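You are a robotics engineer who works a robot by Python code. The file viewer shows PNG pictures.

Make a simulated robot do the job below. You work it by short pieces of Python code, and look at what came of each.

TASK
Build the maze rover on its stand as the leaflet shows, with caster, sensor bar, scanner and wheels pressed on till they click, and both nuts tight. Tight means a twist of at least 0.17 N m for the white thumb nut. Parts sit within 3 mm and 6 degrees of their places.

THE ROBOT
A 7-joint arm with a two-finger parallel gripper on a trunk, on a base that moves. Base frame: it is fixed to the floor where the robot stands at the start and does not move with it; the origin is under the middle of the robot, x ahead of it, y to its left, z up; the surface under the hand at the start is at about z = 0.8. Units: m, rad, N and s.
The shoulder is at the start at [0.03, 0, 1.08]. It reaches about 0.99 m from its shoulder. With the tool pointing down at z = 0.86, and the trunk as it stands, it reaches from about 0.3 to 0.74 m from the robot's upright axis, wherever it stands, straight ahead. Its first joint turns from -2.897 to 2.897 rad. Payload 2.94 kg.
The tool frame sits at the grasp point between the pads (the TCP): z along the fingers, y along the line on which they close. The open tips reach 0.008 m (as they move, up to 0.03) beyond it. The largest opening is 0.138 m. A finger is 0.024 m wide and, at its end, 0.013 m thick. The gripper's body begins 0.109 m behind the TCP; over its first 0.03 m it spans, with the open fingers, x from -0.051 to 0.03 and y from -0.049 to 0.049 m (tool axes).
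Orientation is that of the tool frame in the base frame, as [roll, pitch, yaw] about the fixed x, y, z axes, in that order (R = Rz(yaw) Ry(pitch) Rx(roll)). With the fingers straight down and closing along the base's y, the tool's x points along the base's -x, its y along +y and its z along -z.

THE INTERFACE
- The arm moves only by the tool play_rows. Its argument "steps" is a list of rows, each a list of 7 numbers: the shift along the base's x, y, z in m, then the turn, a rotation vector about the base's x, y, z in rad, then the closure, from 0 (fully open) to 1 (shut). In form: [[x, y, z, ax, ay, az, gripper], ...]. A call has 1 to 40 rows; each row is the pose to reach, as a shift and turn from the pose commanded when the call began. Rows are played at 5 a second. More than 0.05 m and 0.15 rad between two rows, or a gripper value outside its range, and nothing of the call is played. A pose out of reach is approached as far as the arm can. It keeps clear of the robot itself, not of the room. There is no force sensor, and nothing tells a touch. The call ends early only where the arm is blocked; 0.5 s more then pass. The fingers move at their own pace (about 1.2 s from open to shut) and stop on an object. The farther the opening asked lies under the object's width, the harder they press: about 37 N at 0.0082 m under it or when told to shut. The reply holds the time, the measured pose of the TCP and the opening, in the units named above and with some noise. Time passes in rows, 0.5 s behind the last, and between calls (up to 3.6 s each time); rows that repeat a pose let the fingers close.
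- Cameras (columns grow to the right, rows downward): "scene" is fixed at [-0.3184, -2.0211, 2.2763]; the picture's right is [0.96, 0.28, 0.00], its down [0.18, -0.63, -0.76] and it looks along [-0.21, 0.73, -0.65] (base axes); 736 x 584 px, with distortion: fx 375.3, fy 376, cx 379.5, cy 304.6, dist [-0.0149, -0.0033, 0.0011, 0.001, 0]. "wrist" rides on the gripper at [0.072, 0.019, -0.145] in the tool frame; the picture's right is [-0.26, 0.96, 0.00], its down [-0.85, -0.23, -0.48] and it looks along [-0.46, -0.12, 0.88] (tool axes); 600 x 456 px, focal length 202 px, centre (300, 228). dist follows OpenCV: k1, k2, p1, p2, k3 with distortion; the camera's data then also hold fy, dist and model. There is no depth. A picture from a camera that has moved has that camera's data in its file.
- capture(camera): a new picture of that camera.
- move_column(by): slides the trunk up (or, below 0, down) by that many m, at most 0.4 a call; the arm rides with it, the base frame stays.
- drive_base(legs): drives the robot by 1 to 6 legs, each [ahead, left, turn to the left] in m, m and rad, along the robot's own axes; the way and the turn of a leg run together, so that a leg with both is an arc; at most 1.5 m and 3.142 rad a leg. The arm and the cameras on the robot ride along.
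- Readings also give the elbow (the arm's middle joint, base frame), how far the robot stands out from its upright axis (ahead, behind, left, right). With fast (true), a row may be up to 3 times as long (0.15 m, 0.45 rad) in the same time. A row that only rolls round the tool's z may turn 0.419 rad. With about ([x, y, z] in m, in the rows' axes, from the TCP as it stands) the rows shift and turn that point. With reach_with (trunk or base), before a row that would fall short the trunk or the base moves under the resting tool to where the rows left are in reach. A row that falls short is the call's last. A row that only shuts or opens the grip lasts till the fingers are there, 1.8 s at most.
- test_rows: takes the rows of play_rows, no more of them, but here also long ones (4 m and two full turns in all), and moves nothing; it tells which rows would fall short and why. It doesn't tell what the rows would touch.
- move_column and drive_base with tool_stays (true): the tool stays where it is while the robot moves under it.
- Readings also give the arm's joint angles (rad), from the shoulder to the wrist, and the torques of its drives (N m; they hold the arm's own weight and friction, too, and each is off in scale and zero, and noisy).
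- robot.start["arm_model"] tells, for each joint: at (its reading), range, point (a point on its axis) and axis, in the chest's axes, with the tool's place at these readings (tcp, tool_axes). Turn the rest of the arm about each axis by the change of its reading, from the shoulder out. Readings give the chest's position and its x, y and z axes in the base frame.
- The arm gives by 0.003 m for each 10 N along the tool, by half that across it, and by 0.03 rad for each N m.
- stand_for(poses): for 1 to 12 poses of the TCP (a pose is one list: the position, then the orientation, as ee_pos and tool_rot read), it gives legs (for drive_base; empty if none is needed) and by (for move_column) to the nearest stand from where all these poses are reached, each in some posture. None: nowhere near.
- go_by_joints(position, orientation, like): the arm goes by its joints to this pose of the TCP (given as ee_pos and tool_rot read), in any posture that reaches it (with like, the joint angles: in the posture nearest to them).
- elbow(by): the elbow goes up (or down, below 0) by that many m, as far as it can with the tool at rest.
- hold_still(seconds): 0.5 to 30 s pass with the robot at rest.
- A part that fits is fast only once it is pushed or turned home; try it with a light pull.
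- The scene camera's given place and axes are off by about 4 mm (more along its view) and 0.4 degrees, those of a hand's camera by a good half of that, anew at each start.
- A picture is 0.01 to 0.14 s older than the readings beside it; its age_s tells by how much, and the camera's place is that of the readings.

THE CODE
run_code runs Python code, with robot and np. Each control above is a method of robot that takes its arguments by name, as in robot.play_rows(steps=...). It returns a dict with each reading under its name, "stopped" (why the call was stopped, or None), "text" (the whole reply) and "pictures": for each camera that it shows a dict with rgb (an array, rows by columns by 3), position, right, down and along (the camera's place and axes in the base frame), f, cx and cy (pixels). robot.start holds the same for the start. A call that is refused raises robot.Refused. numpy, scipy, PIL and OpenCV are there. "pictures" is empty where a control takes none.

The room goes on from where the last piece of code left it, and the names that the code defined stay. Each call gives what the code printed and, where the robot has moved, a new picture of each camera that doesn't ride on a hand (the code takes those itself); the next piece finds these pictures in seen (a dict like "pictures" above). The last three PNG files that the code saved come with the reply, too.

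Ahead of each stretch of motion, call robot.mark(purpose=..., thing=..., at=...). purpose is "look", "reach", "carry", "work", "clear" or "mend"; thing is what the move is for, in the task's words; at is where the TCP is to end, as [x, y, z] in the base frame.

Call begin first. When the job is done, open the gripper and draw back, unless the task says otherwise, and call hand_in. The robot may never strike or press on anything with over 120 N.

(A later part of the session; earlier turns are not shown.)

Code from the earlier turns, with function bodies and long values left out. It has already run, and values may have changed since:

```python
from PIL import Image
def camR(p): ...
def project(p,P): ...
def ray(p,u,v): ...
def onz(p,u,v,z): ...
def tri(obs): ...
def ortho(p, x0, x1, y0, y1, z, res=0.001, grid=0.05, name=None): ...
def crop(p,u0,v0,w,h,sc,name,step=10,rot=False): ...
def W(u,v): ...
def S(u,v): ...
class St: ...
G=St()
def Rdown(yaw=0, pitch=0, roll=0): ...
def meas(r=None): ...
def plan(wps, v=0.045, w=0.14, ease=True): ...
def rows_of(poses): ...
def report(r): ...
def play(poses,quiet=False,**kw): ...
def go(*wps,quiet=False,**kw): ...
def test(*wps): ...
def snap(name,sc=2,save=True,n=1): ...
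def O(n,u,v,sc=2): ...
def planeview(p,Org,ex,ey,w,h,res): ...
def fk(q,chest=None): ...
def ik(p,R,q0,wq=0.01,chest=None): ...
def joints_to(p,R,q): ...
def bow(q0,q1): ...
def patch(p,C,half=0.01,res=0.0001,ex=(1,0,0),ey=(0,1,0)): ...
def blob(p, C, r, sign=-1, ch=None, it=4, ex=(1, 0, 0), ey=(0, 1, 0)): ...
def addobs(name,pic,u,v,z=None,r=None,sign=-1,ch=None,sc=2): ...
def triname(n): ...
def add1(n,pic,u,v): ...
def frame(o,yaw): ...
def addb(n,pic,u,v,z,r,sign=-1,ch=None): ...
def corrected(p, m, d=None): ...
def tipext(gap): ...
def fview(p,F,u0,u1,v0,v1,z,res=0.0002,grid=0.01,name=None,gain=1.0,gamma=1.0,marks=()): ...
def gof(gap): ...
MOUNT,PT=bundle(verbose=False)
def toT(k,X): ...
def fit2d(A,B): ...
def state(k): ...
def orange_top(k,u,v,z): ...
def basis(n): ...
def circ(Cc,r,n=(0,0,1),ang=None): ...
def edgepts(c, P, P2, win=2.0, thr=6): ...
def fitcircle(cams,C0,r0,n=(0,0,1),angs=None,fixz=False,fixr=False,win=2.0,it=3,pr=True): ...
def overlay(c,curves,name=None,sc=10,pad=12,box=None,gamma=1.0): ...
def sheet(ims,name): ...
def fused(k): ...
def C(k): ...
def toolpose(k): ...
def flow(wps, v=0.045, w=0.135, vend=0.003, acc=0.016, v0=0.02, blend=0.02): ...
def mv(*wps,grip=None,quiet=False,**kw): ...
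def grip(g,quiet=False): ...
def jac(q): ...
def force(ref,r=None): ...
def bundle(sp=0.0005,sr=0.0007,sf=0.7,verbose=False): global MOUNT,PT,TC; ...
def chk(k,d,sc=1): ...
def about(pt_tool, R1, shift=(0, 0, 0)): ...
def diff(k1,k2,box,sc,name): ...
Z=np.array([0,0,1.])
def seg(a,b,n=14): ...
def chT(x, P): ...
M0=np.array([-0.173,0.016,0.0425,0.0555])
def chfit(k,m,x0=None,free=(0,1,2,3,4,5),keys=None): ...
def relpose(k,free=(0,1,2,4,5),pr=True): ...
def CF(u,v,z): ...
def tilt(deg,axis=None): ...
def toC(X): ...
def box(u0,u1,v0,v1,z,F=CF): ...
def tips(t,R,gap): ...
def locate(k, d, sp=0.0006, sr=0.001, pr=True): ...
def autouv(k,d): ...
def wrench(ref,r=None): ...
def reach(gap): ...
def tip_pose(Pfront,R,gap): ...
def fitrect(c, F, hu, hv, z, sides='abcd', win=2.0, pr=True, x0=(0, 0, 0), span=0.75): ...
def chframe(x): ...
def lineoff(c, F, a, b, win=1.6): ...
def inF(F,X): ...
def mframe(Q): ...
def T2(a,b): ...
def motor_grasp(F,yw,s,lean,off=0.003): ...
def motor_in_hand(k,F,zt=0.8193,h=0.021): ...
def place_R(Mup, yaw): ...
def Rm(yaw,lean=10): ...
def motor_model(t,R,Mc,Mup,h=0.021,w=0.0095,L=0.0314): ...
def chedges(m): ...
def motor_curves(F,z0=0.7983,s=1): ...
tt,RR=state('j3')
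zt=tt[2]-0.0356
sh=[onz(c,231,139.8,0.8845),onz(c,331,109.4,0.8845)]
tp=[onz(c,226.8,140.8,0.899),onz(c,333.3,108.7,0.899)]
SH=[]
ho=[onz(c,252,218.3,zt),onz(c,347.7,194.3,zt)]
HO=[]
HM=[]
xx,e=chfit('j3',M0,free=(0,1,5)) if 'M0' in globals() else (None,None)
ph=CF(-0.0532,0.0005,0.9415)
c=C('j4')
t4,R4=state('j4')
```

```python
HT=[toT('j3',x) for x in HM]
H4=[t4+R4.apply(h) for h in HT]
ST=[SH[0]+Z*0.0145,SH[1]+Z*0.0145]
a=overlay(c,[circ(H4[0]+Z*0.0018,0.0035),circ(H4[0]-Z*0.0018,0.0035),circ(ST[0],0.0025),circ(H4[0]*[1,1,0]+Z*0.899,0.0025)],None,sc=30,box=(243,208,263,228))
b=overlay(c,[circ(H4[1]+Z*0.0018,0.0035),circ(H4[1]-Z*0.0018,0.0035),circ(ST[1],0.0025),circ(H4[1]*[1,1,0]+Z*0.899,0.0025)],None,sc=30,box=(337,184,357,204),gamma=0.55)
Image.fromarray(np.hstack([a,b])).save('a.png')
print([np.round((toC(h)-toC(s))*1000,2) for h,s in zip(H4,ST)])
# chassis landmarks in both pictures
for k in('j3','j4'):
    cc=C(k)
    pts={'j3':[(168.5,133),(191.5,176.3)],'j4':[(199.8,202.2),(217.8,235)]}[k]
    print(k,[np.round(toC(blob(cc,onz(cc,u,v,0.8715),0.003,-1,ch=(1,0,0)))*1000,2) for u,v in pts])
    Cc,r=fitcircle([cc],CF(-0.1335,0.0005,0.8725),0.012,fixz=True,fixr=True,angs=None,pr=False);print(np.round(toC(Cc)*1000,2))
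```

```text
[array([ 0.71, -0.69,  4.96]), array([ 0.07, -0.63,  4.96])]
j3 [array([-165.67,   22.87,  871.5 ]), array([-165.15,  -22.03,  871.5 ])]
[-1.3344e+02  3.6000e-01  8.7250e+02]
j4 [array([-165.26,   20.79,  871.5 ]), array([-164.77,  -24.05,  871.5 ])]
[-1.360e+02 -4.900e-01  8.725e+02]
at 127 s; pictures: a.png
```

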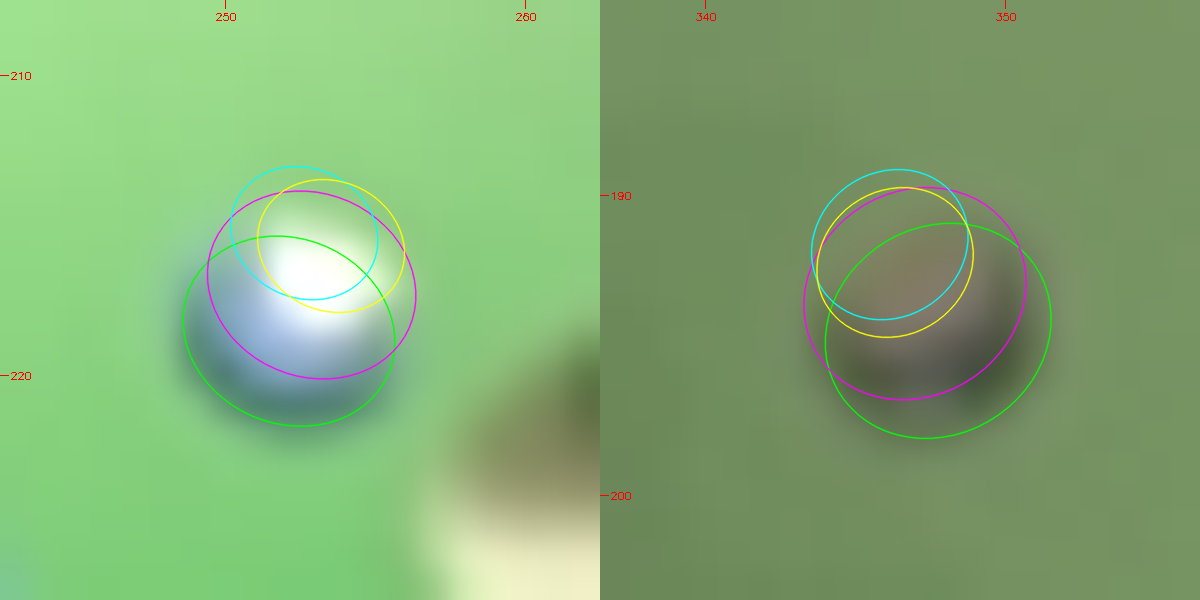

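```python
REF=G.last
mv((CF(-0.0532,0.0004,0.9335),G.R,None,0.004),vend=0.002,v0=0.003)
print('F',force(REF))
p=snap('j5',n=3,save=False);c=C('j5');t5,R5=state('j5');print(np.round(toC(t5)*1000,2))
crop(c,200,150,180,110,6,'a.png',step=10)
```

```text
t 127.7 pos [0.4118 0.1573 0.934 ] err_mm [-0.1  0.8  0.5] rot_err_deg [-0.05 -0.05 -0.01] gap 0.0161 stopped None
   q [-0.393, 0.126, 0.079, 2.241, -0.014, 0.775, 1.84] tau [-0.02, -9.16, 0.32, -6.14, -0.04, -0.01, 0.02]
F [ 0.1 -0.4 -0.3]
j5 tool [0.4124 0.1567 0.9337] vs cmd mm [0.57 0.13 0.16] deg [ 0.04 -0.09  0.05]
[-5.2610e+01  4.1000e-01  9.3366e+02]
at 128 s; pictures: scene, a.png
```

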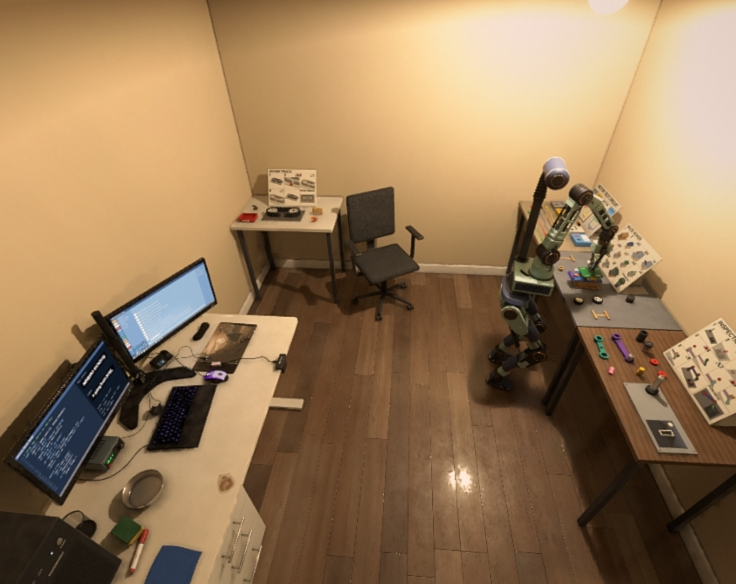

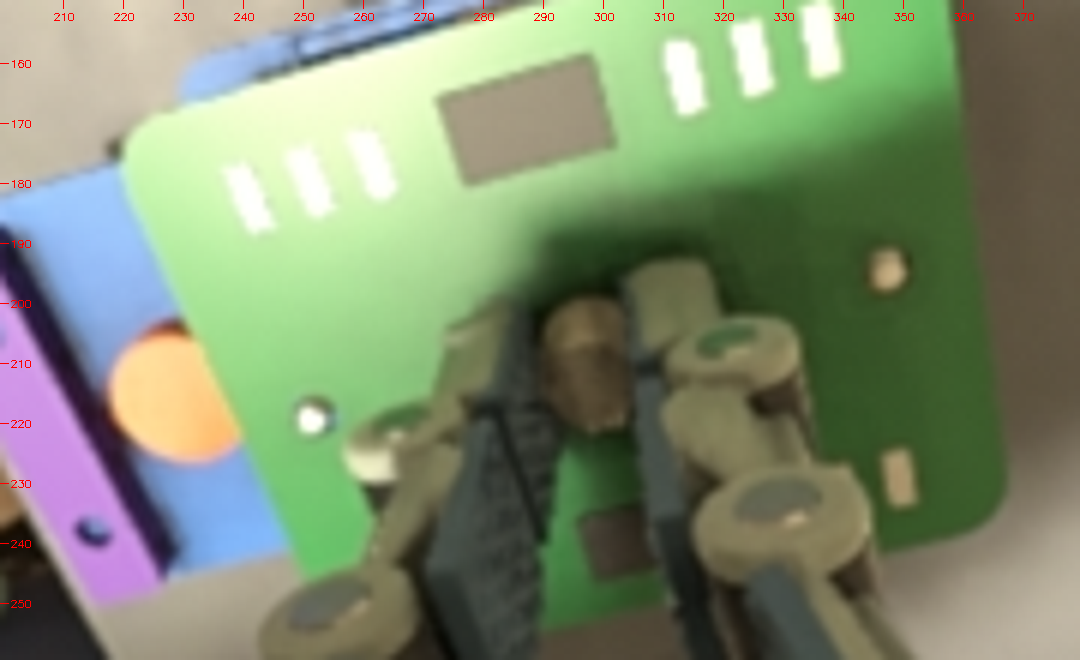

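```python
REF=G.last
mv((CF(-0.0536,0.0003,0.9228),G.R,None,0.005),vend=0.0015,v0=0.004)
print('F',force(REF))
p=snap('j6',n=3,save=False);c=C('j6');t6,R6=state('j6');print(np.round(toC(t6)*1000,2))
crop(c,180,110,200,150,6,'a.png',step=10)
```

```text
t 128.5 pos [0.411  0.1572 0.9251] err_mm [-0.5  0.9  2.3] rot_err_deg [-0.05 -0.05 -0.01] gap 0.0161 stopped None
   q [-0.393, 0.145, 0.079, 2.253, -0.016, 0.744, 1.843] tau [0.48, -6.98, 0.17, -4.92, 0.1, -0.02, -0.05]
F [-0.   0.3 -5.5]
j6 tool [0.4112 0.1571 0.9248] vs cmd mm [-0.27  0.71  2.02] deg [-0.   -0.01  0.12]
[-53.72   1.05 924.82]
at 129 s; pictures: scene, a.png
```

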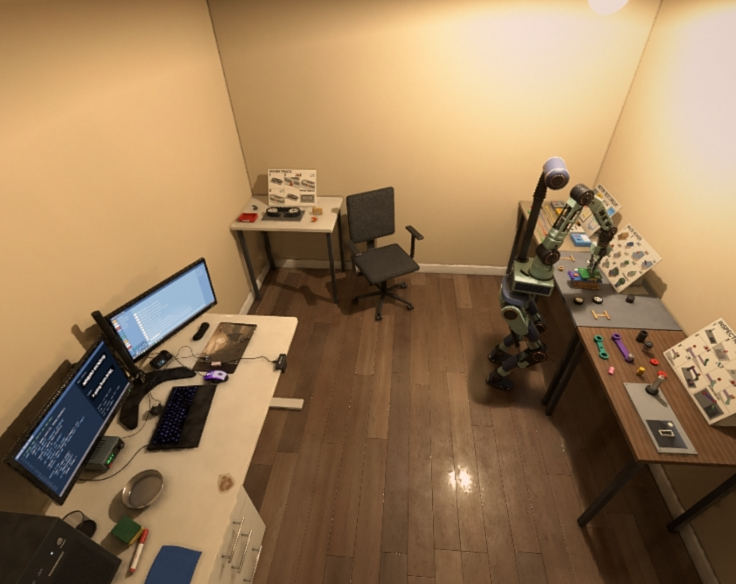

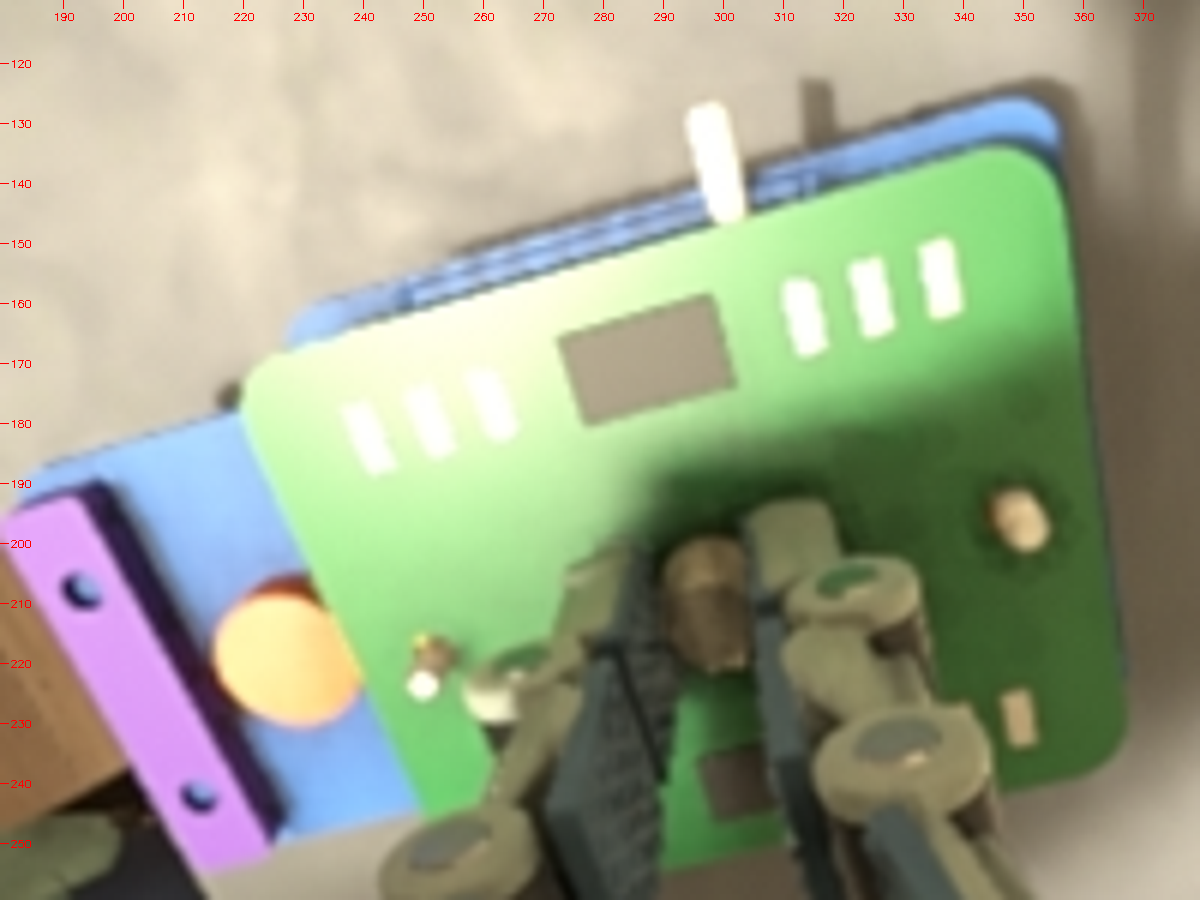

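```python
robot.mark(purpose='clear',thing='board',at=[float(x) for x in CF(-0.0536,0.0003,0.962)])
g1=gof(0.042)
play([(CF(-0.0536,0.0003,0.9245),G.R,gof(0.024)),(CF(-0.0536,0.0003,0.926),G.R,gof(0.036))],quiet=True)
mv((CF(-0.0536,0.0003,0.962),G.R,g1),vend=0.015,v0=0.01,quiet=True)
p=snap('k0',n=2,save=False)
nA=PT['nutA'].copy()
robot.mark(purpose='reach',thing='white thumb nut',at=[float(nA[0]),float(nA[1]),0.834])
Rn=Rdown(60)
r=mv((CF(-0.058,0.07,0.975),Rdown(-15),g1),(np.r_[nA[:2],0.93],Rdown(40),g1),(np.r_[nA[:2],0.872],Rn,g1),vend=0.005,w=0.145)
p=snap('k1',n=3);c=C('k1');t1,R1=state('k1')
crop(C('k0'),180,110,200,150,5,'a.png',step=10)
u,v=project(c,nA);crop(c,int(u)-40,int(v)-40,80,80,12,'b.png')
```

```text
t 134.1 pos [0.3689 0.2962 0.8719] err_mm [-0.9  0.8 -0.1] rot_err_deg [-0.03 -0.29  0.14] gap 0.0412 stopped None
   q [-0.48, 0.394, 0.412, 2.131, -0.262, 0.66, 0.023] tau [0.53, -11.68, 1.23, -5.49, 0.03, 0.06, 0.02]
k1 tool [0.3687 0.2959 0.8716] vs cmd mm [-1.11  0.54 -0.37] deg [-0.08 -0.29  0.15]
at 134 s; pictures: scene, k1.png, a.png, b.png
```

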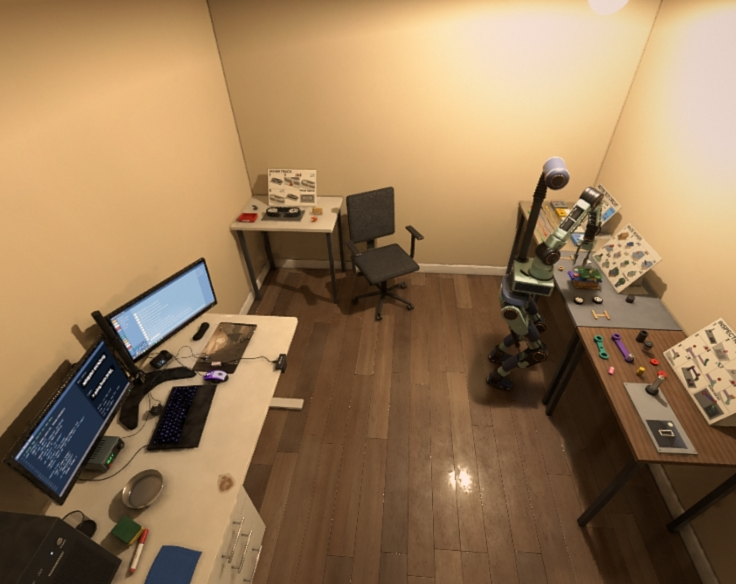

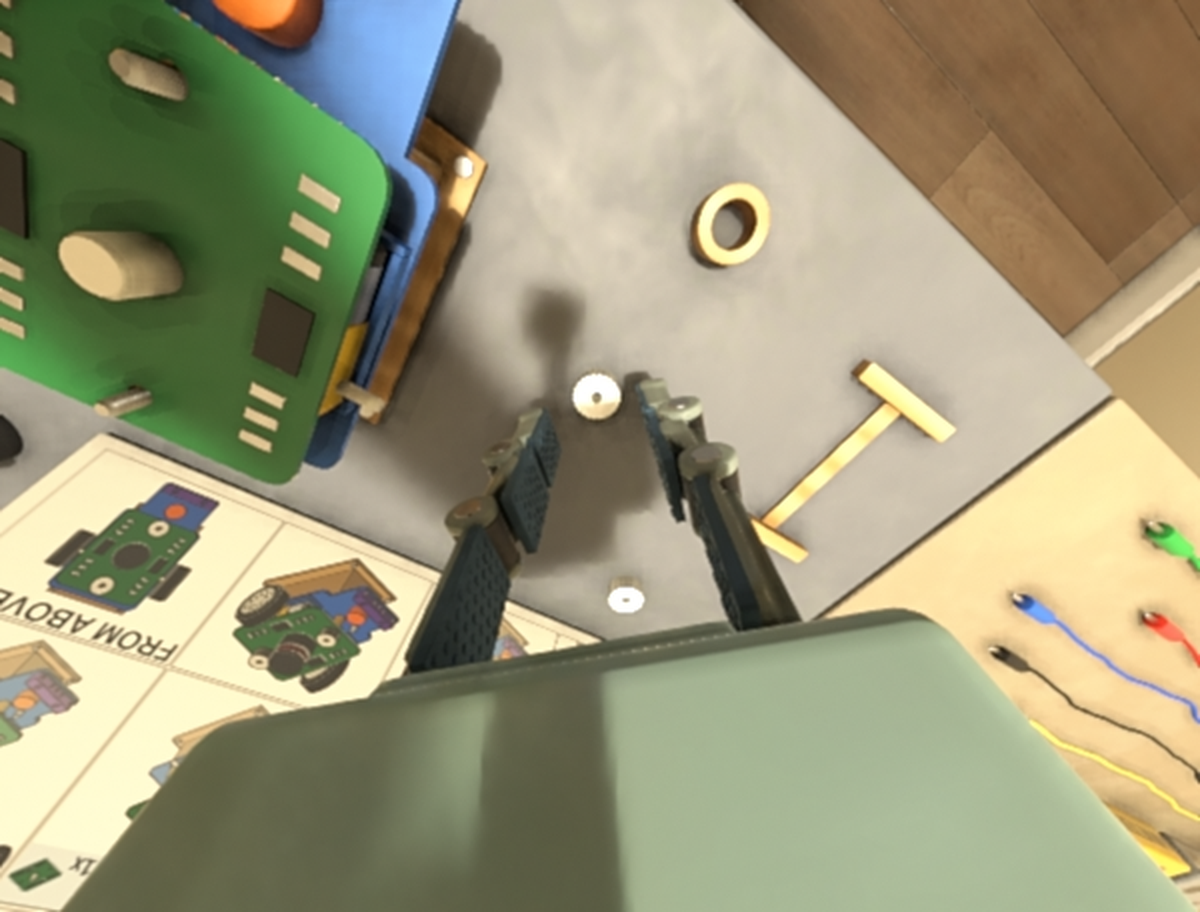

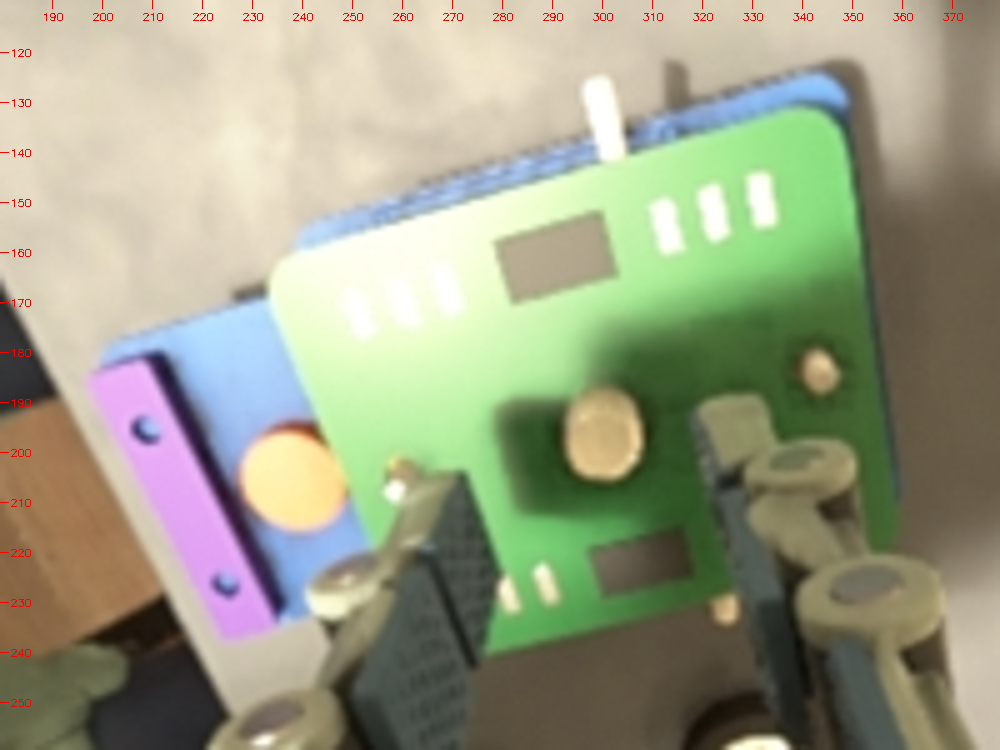

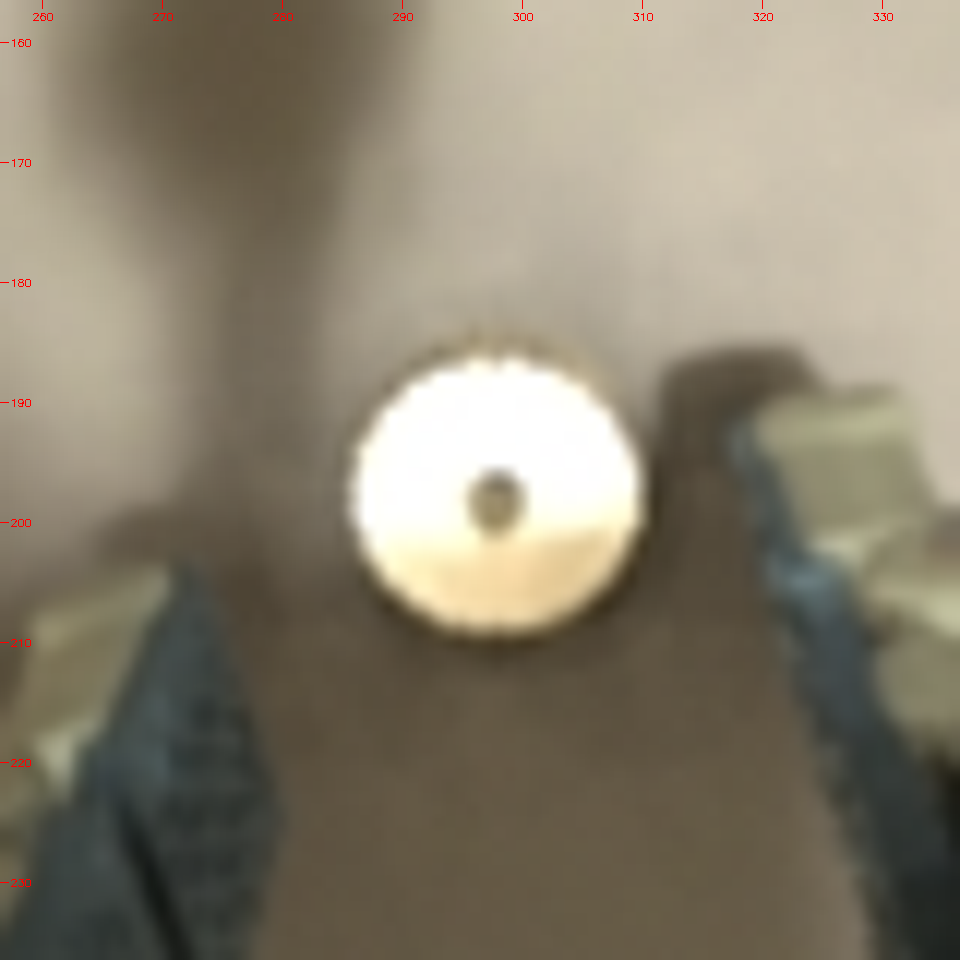

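```python
c=C('k1')
Cn,rn=fitcircle([c],nA,0.013,fixz=True)
print('hole',blob(c,Cn,0.0028,-1))
crop(c,20,10,110,210,5,'a.png')
overlay(c,[circ(Cn,rn),circ(Cn-Z*0.012,rn)],'b.png',sc=16,pad=8)
uB,vB=project(c,PT['nutB']);crop(c,int(uB)-20,int(vB)-22,40,40,20,'c.png')
```

```text
circle [0.3698 0.2957 0.8104] dia 0.0257 med px 0.09 n 62
hole [0.3702012  0.29607742 0.81036928]
at 134 s; pictures: a.png, b.png, c.png
```

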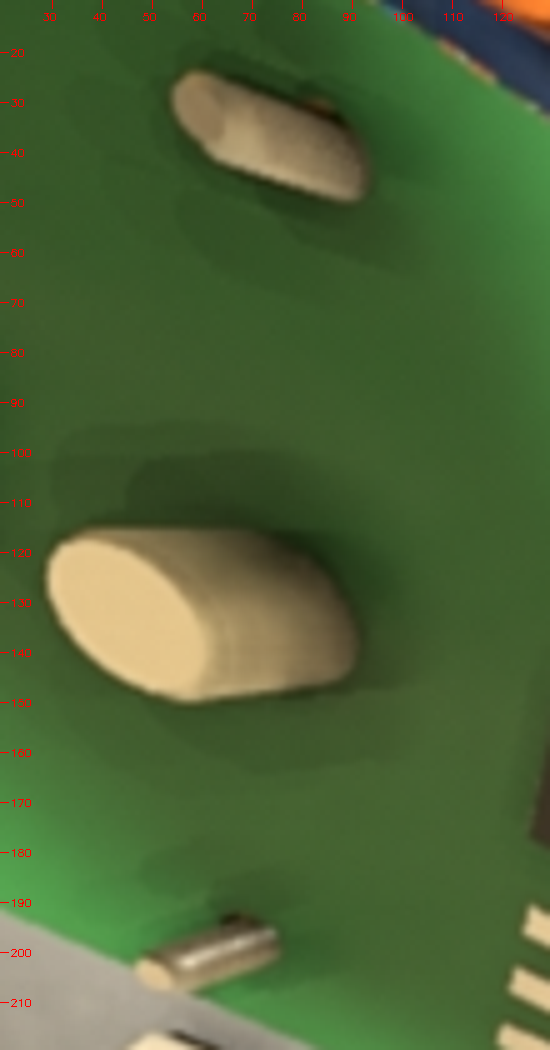

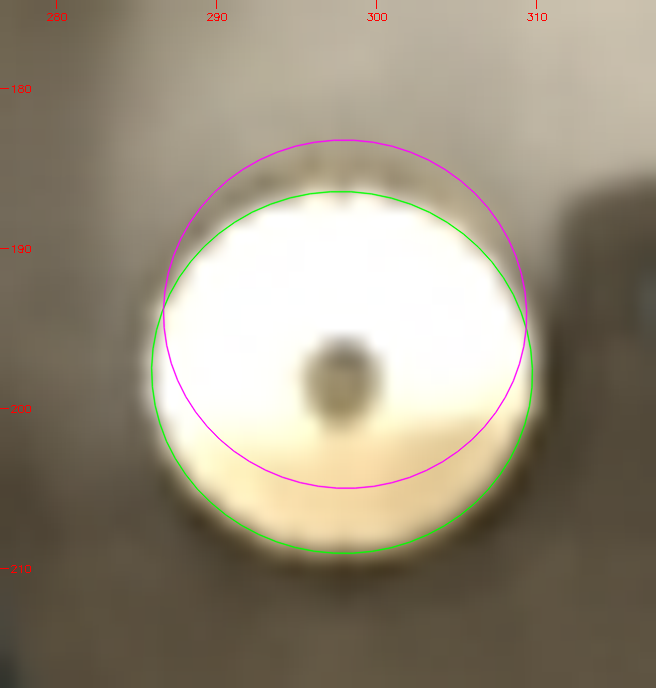

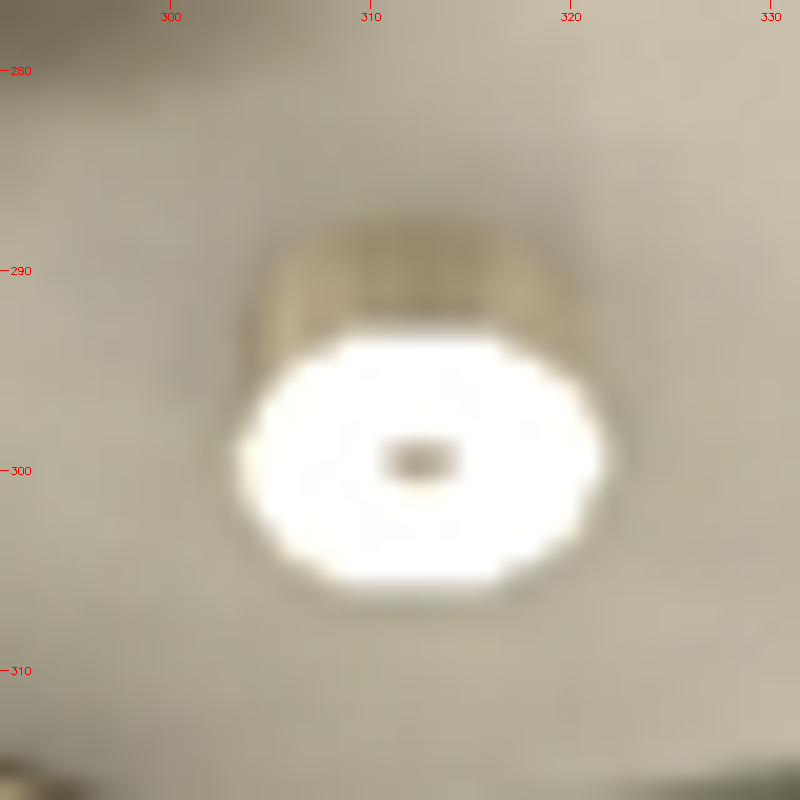

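```python
for nm,obs in {'F':[('k1',59.5,31),('k0',258.3,207.4),('j6',249.8,223.5)],'R':[('k1',50.3,204.3),('k0',344,185),('j6',350.8,197.6)],'peg':[('k1',45.3,133),('k0',300.2,197.3)]}.items():
    X,e=tri([(C(k),u,v) for k,u,v in obs]);print(nm,np.round(toC(X)*1000,1),e)
    PT['tip'+nm]=X
cv=[]
for nm in 'FR':
    X=PT['tip'+nm];cv+=[circ(X,0.0022),circ(X-Z*0.002,0.003),circ(X*[1,1,0]+Z*0.8892,0.003)]
X=PT['tippeg'];cv+=[circ(X,0.007),circ(X*[1,1,0]+Z*0.8892,0.008)]
overlay(c,cv,'a.png',sc=5,box=(20,10,130,220))
```

```text
F [-1.016e+02  7.000e-01  8.999e+02] [array([-0.24, -0.31]), array([ 0.16, -0.05]), array([-0.13, -0.03])]
R [ -5.4   1.2 900. ] [array([0.35, 0.16]), array([ 0.21, -0.28]), array([-0.29,  0.5 ])]
peg [-5.360e+01  9.000e-01  9.037e+02] [array([0.8 , 0.65]), array([-0.12,  0.3 ])]
at 134 s; pictures: a.png
```

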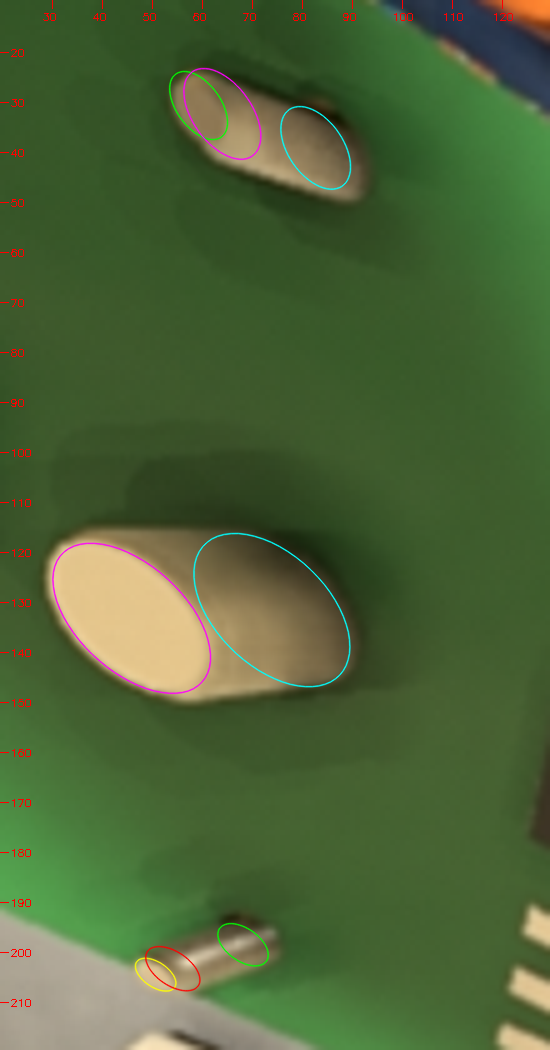

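```python
nA=np.array([0.3699,0.2958,0.8104])
mv((np.r_[nA[:2],0.8338],G.R,gof(0.036)),vend=0.002,v0=0.012,acc=0.008)
p=snap('k2',n=3,save=False);c=C('k2');t2,R2=state('k2')
Cn,rn=fitcircle([c],nA,0.013,fixz=True);print(np.round(toT('k2',Cn)*1000,2))
overlay(c,[circ(Cn,rn)],'b.png',sc=12,pad=22)
```

```text
t 135.2 pos [0.3682 0.2969 0.8339] err_mm [-1.7  1.1  0.1] rot_err_deg [ 0.22 -0.09  0.02] gap 0.0361 stopped None
   q [-0.518, 0.482, 0.368, 2.143, -0.316, 0.564, 0.068] tau [0.32, -12.83, 1.33, -4.05, -0.02, 0.07, 0.03]
k2 tool [0.3684 0.2972 0.8339] vs cmd mm [-1.48  1.45  0.07] deg [ 0.21 -0.07  0.05]
circle [0.3694 0.2961 0.8104] dia 0.0254 med px 0.11 n 62
[ 0.58 -1.47 23.46]
at 135 s; pictures: scene, b.png
```

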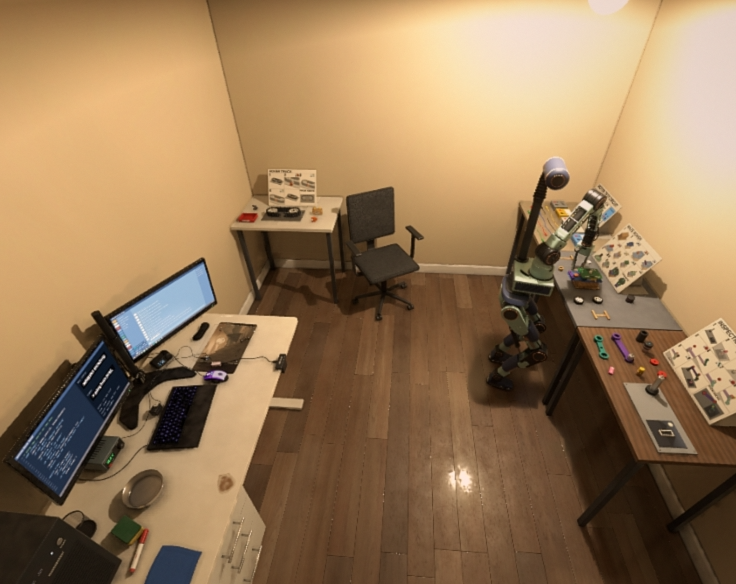

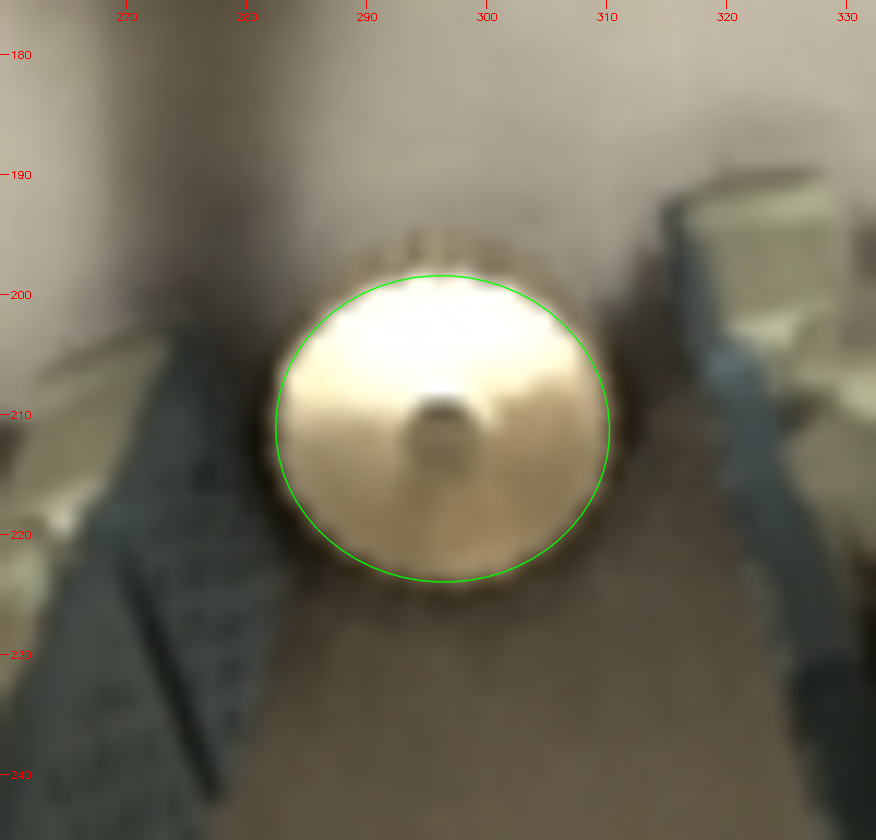

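```python
gN=gof(0.020)
r=grip(gN)
p=snap('k3',n=3,save=False)
sF=PT['tipF'].copy()
robot.mark(purpose='carry',thing='white thumb nut',at=[float(sF[0]),float(sF[1]),0.933])
r=mv((np.r_[nA[:2],0.85],Rdown(62),None,0.02),(np.r_[nA[0],nA[1]-0.01,0.95],Rdown(100),None),(np.r_[sF[0],sF[1]+0.03,0.98],Rdown(160),None),(np.r_[sF[:2],0.974],Rdown(180),None),vend=0.004,v0=0.008,w=0.145)
print(G.last["joints allow a turn about the tool's z of"])
p=snap('k4',n=3);c=C('k4');t4,R4=state('k4')
crop(c,240,150,120,100,9,'a.png')
```

```text
t 136.0 pos [0.3685 0.2963 0.8332] err_mm [-1.4  0.5 -0.6] rot_err_deg [ 0.22 -0.09  0.02] gap 0.0245 stopped None
   q [-0.517, 0.48, 0.368, 2.145, -0.316, 0.564, 0.066] tau [0.61, -12.09, 1.73, -4.69, 0.09, 0.08, -0.06]
t 140.4 pos [0.3646 0.1482 0.9739] err_mm [ 0.1  1.4 -0.1] rot_err_deg [-0.09  0.11  0.11] gap 0.0245 stopped None
   q [1.009, 0.602, 1.834, 2.323, -0.658, 1.101, -1.925] tau [0.22, -4.76, 4.34, -5.61, 0.04, 0.16, 0.04]
[5.585, -1.745]
k4 tool [0.3641 0.1479 0.9734] vs cmd mm [-0.35  1.09 -0.61] deg [-0.13  0.15  0.11]
at 140 s; pictures: scene, k4.png, a.png
```

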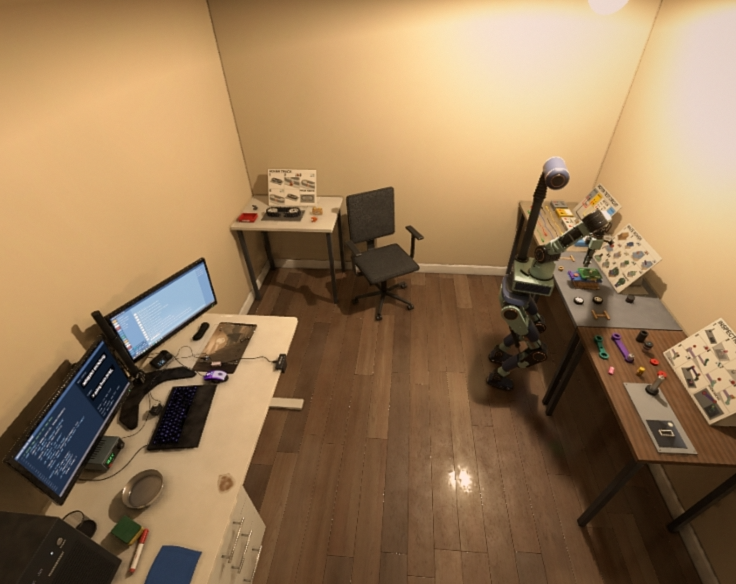

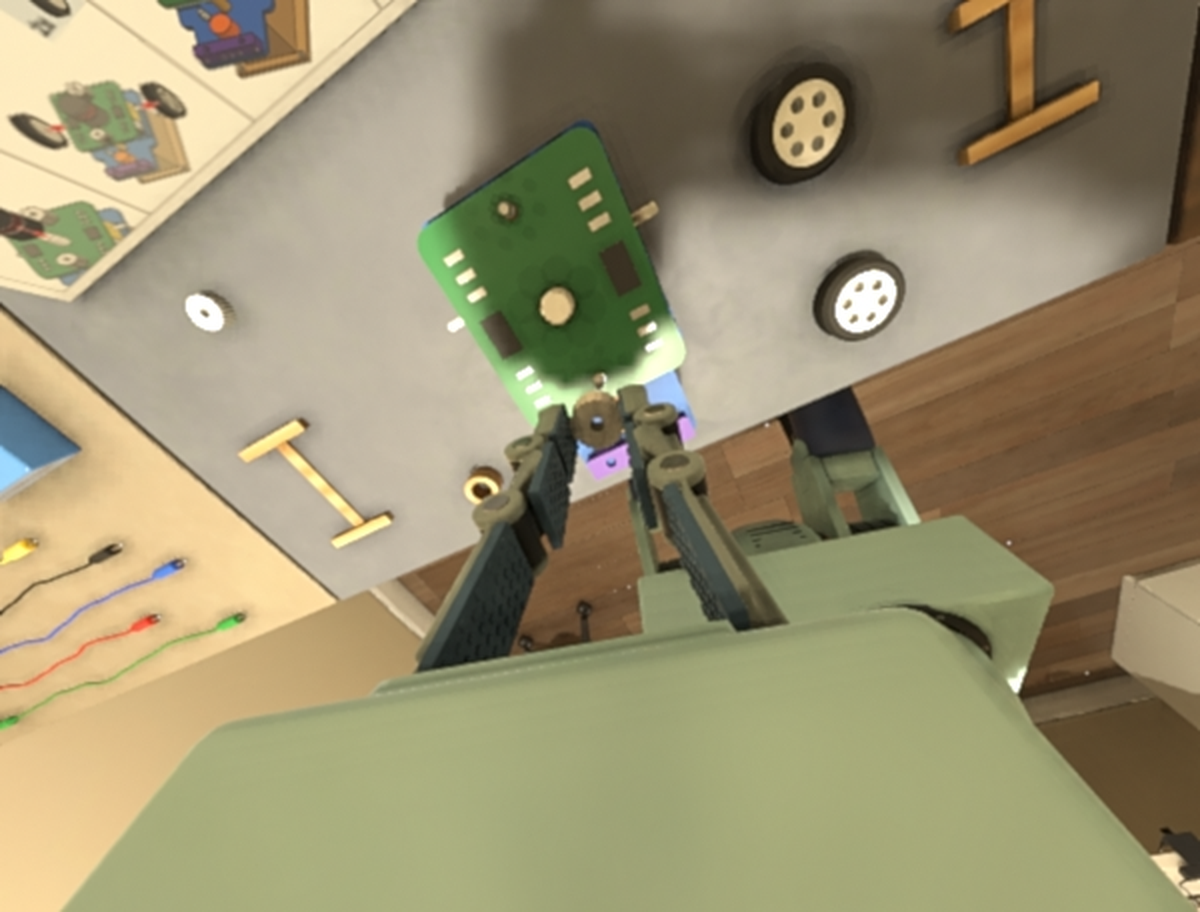

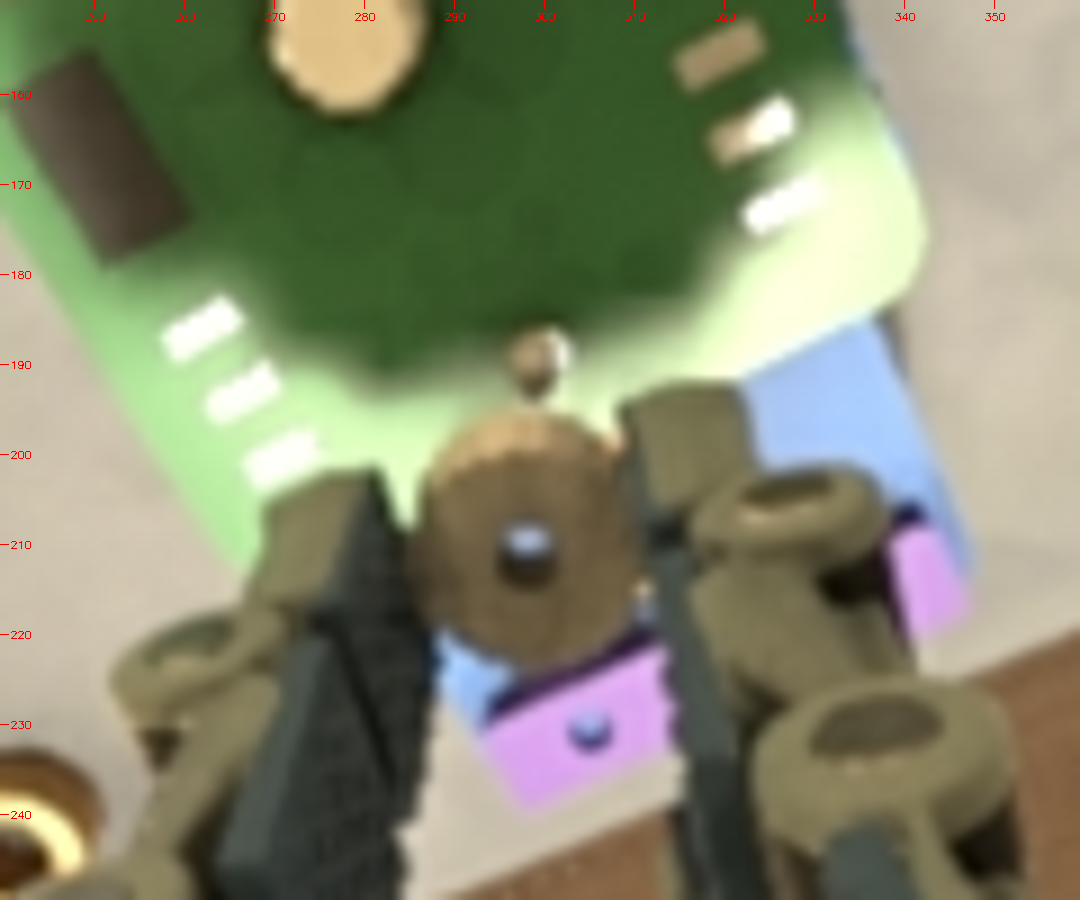

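```python
print(G.last['elbow'])
c=C('k4');t4,R4=toolpose('k4')
ztop=t4[2]-0.0228
Xh=onz(c,298,211.2,ztop);print('bore',np.round(toT('k4',Xh)*1000,2))
Cb,rb=fitcircle([c],Xh,0.003,fixz=True,win=1.2);print('bore fit',np.round(toT('k4',Cb)*1000,2))
Cg,rg=fitcircle([c],PT['tippeg']*[1,1,0]+Z*0.904,0.0075,fixz=True);print('peg',np.round(toC(Cg)*1000,2))
print(project(c,PT['tipF']),project(c,PT['tipR']))
a=overlay(c,[circ(Cb,rb),circ(Cb,0.0128),circ(Cb-Z*0.012,0.0128),circ(PT['tipF'],0.002),circ(PT['tipF']-Z*0.012,0.003)],'a.png',sc=20,pad=5)
a=overlay(c,[circ(PT['tipR'],0.002),circ(PT['tipR']-Z*0.012,0.003),circ(Cg,rg)],'b.png',sc=12,pad=8)
c3=C('k3');t3,R3=toolpose('k3');Cb3,_=fitcircle([c3],t3-Z*0.0228,0.0128,fixz=True);print(np.round(toT('k3',Cb3)*1000,2),t3)
overlay(c3,[circ(Cb3,0.0128),circ(Cb3,0.003)],'c.png',sc=16,pad=10)
```

```text
[0.2304, -0.146, 1.3786]
bore [ 0.91  0.15 22.8 ]
circle [0.3645 0.1477 0.9506] dia 0.0067 med px 0.09 n 62
bore fit [ 0.37  0.14 22.8 ]
circle [0.4125 0.1559 0.904 ] dia 0.017 med px 0.35 n 59
peg [-5.276e+01 -3.500e-01  9.040e+02]
[299.32796391 193.32104264] [251.48235784 104.91599258]
circle [0.3686 0.2964 0.8111] dia 0.0249 med px 0.12 n 58
[1.10e-01 2.00e-02 2.28e+01] [0.36867449 0.29637092 0.83385902]
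at 140 s; pictures: a.png, b.png, c.png
```

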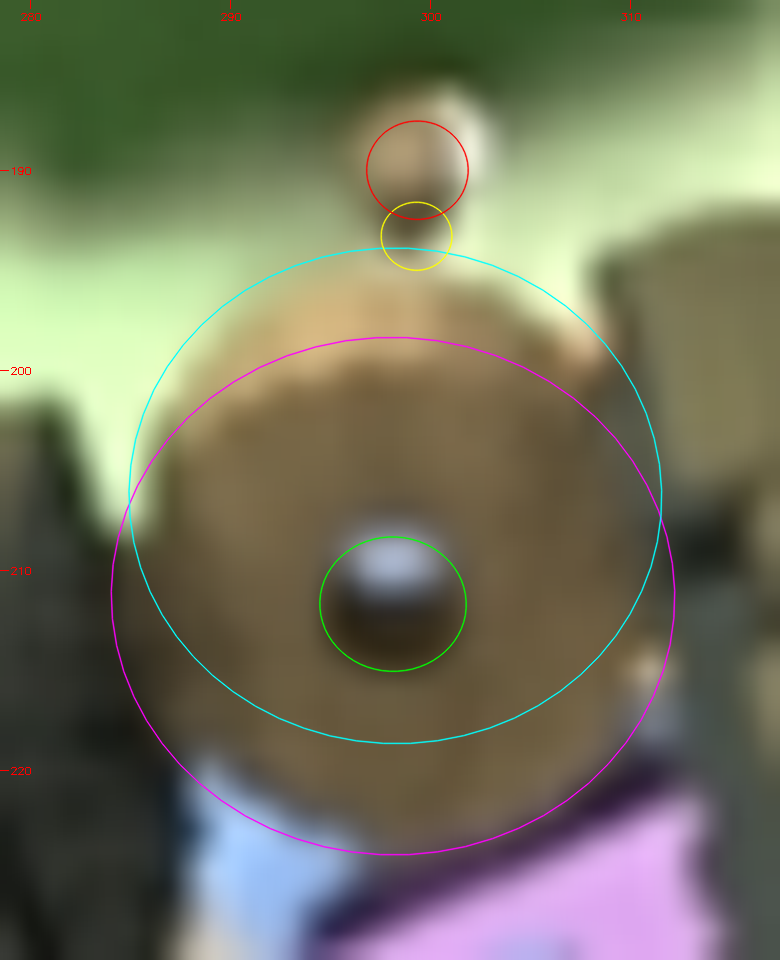

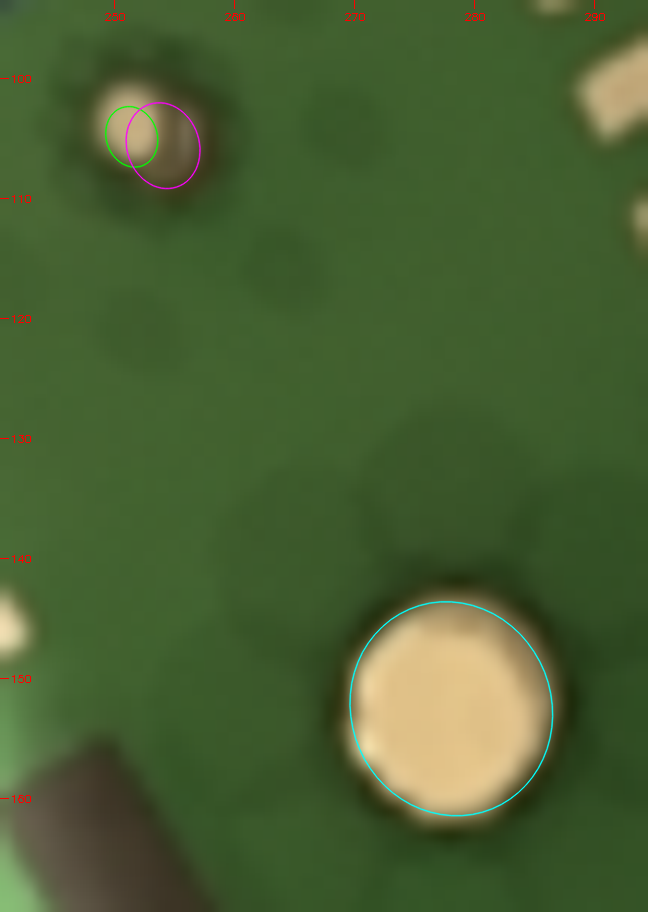

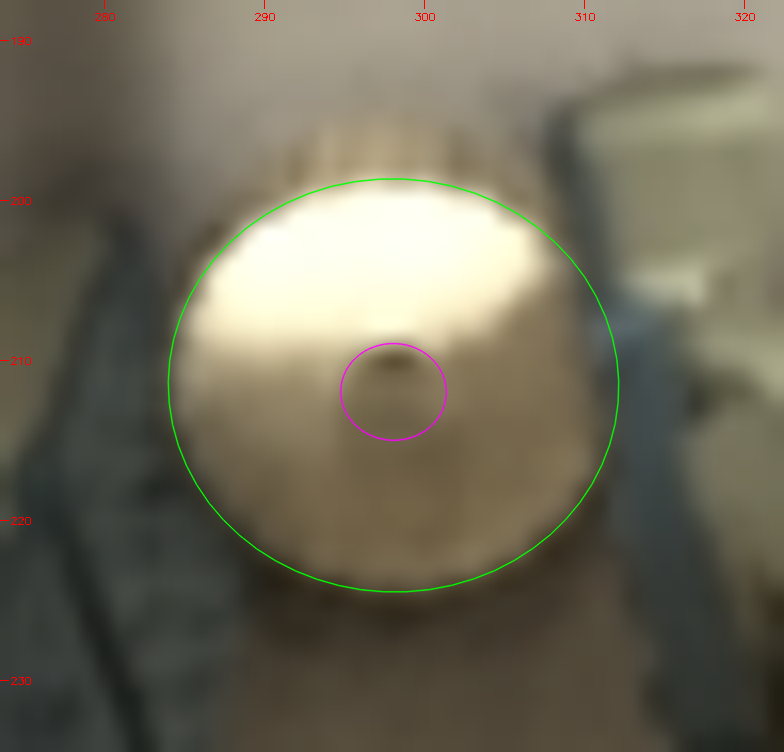

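```python
def boardmarks(k,show=None):
    c=C(k)
    g=blob(c,PT['tippeg']*[1,1,0]+Z*0.904,0.0075,+1,ch=(1,0,0))
    return g
mv((np.r_[sF[0]+0.0006,sF[1]-0.0005,0.939],Rdown(190),None,0.012),vend=0.002,v0=0.008,acc=0.008)
p=snap('k5',n=3,save=False);c=C('k5');t5,R5=state('k5');print(np.round((t5-sF)*1000,2),G.last["joints allow a turn about the tool's z of"])
crop(c,220,80,140,160,7,'a.png')
```

```text
t 142.0 pos [0.365  0.1462 0.9386] err_mm [-0.1 -0.1 -0.4] rot_err_deg [ 0.06  0.19 -0.09] gap 0.0245 stopped None
   q [0.911, 0.644, 1.707, 2.374, -0.766, 1.025, -2.023] tau [0.83, -5.82, 4.82, -4.75, 0.07, 0.17, -0.05]
k5 tool [0.3646 0.1469 0.9382] vs cmd mm [-0.48  0.58 -0.76] deg [ 0.    0.16 -0.04]
[ 0.12  0.08 38.39] [5.76, -1.396]
at 142 s; pictures: scene, a.png
```

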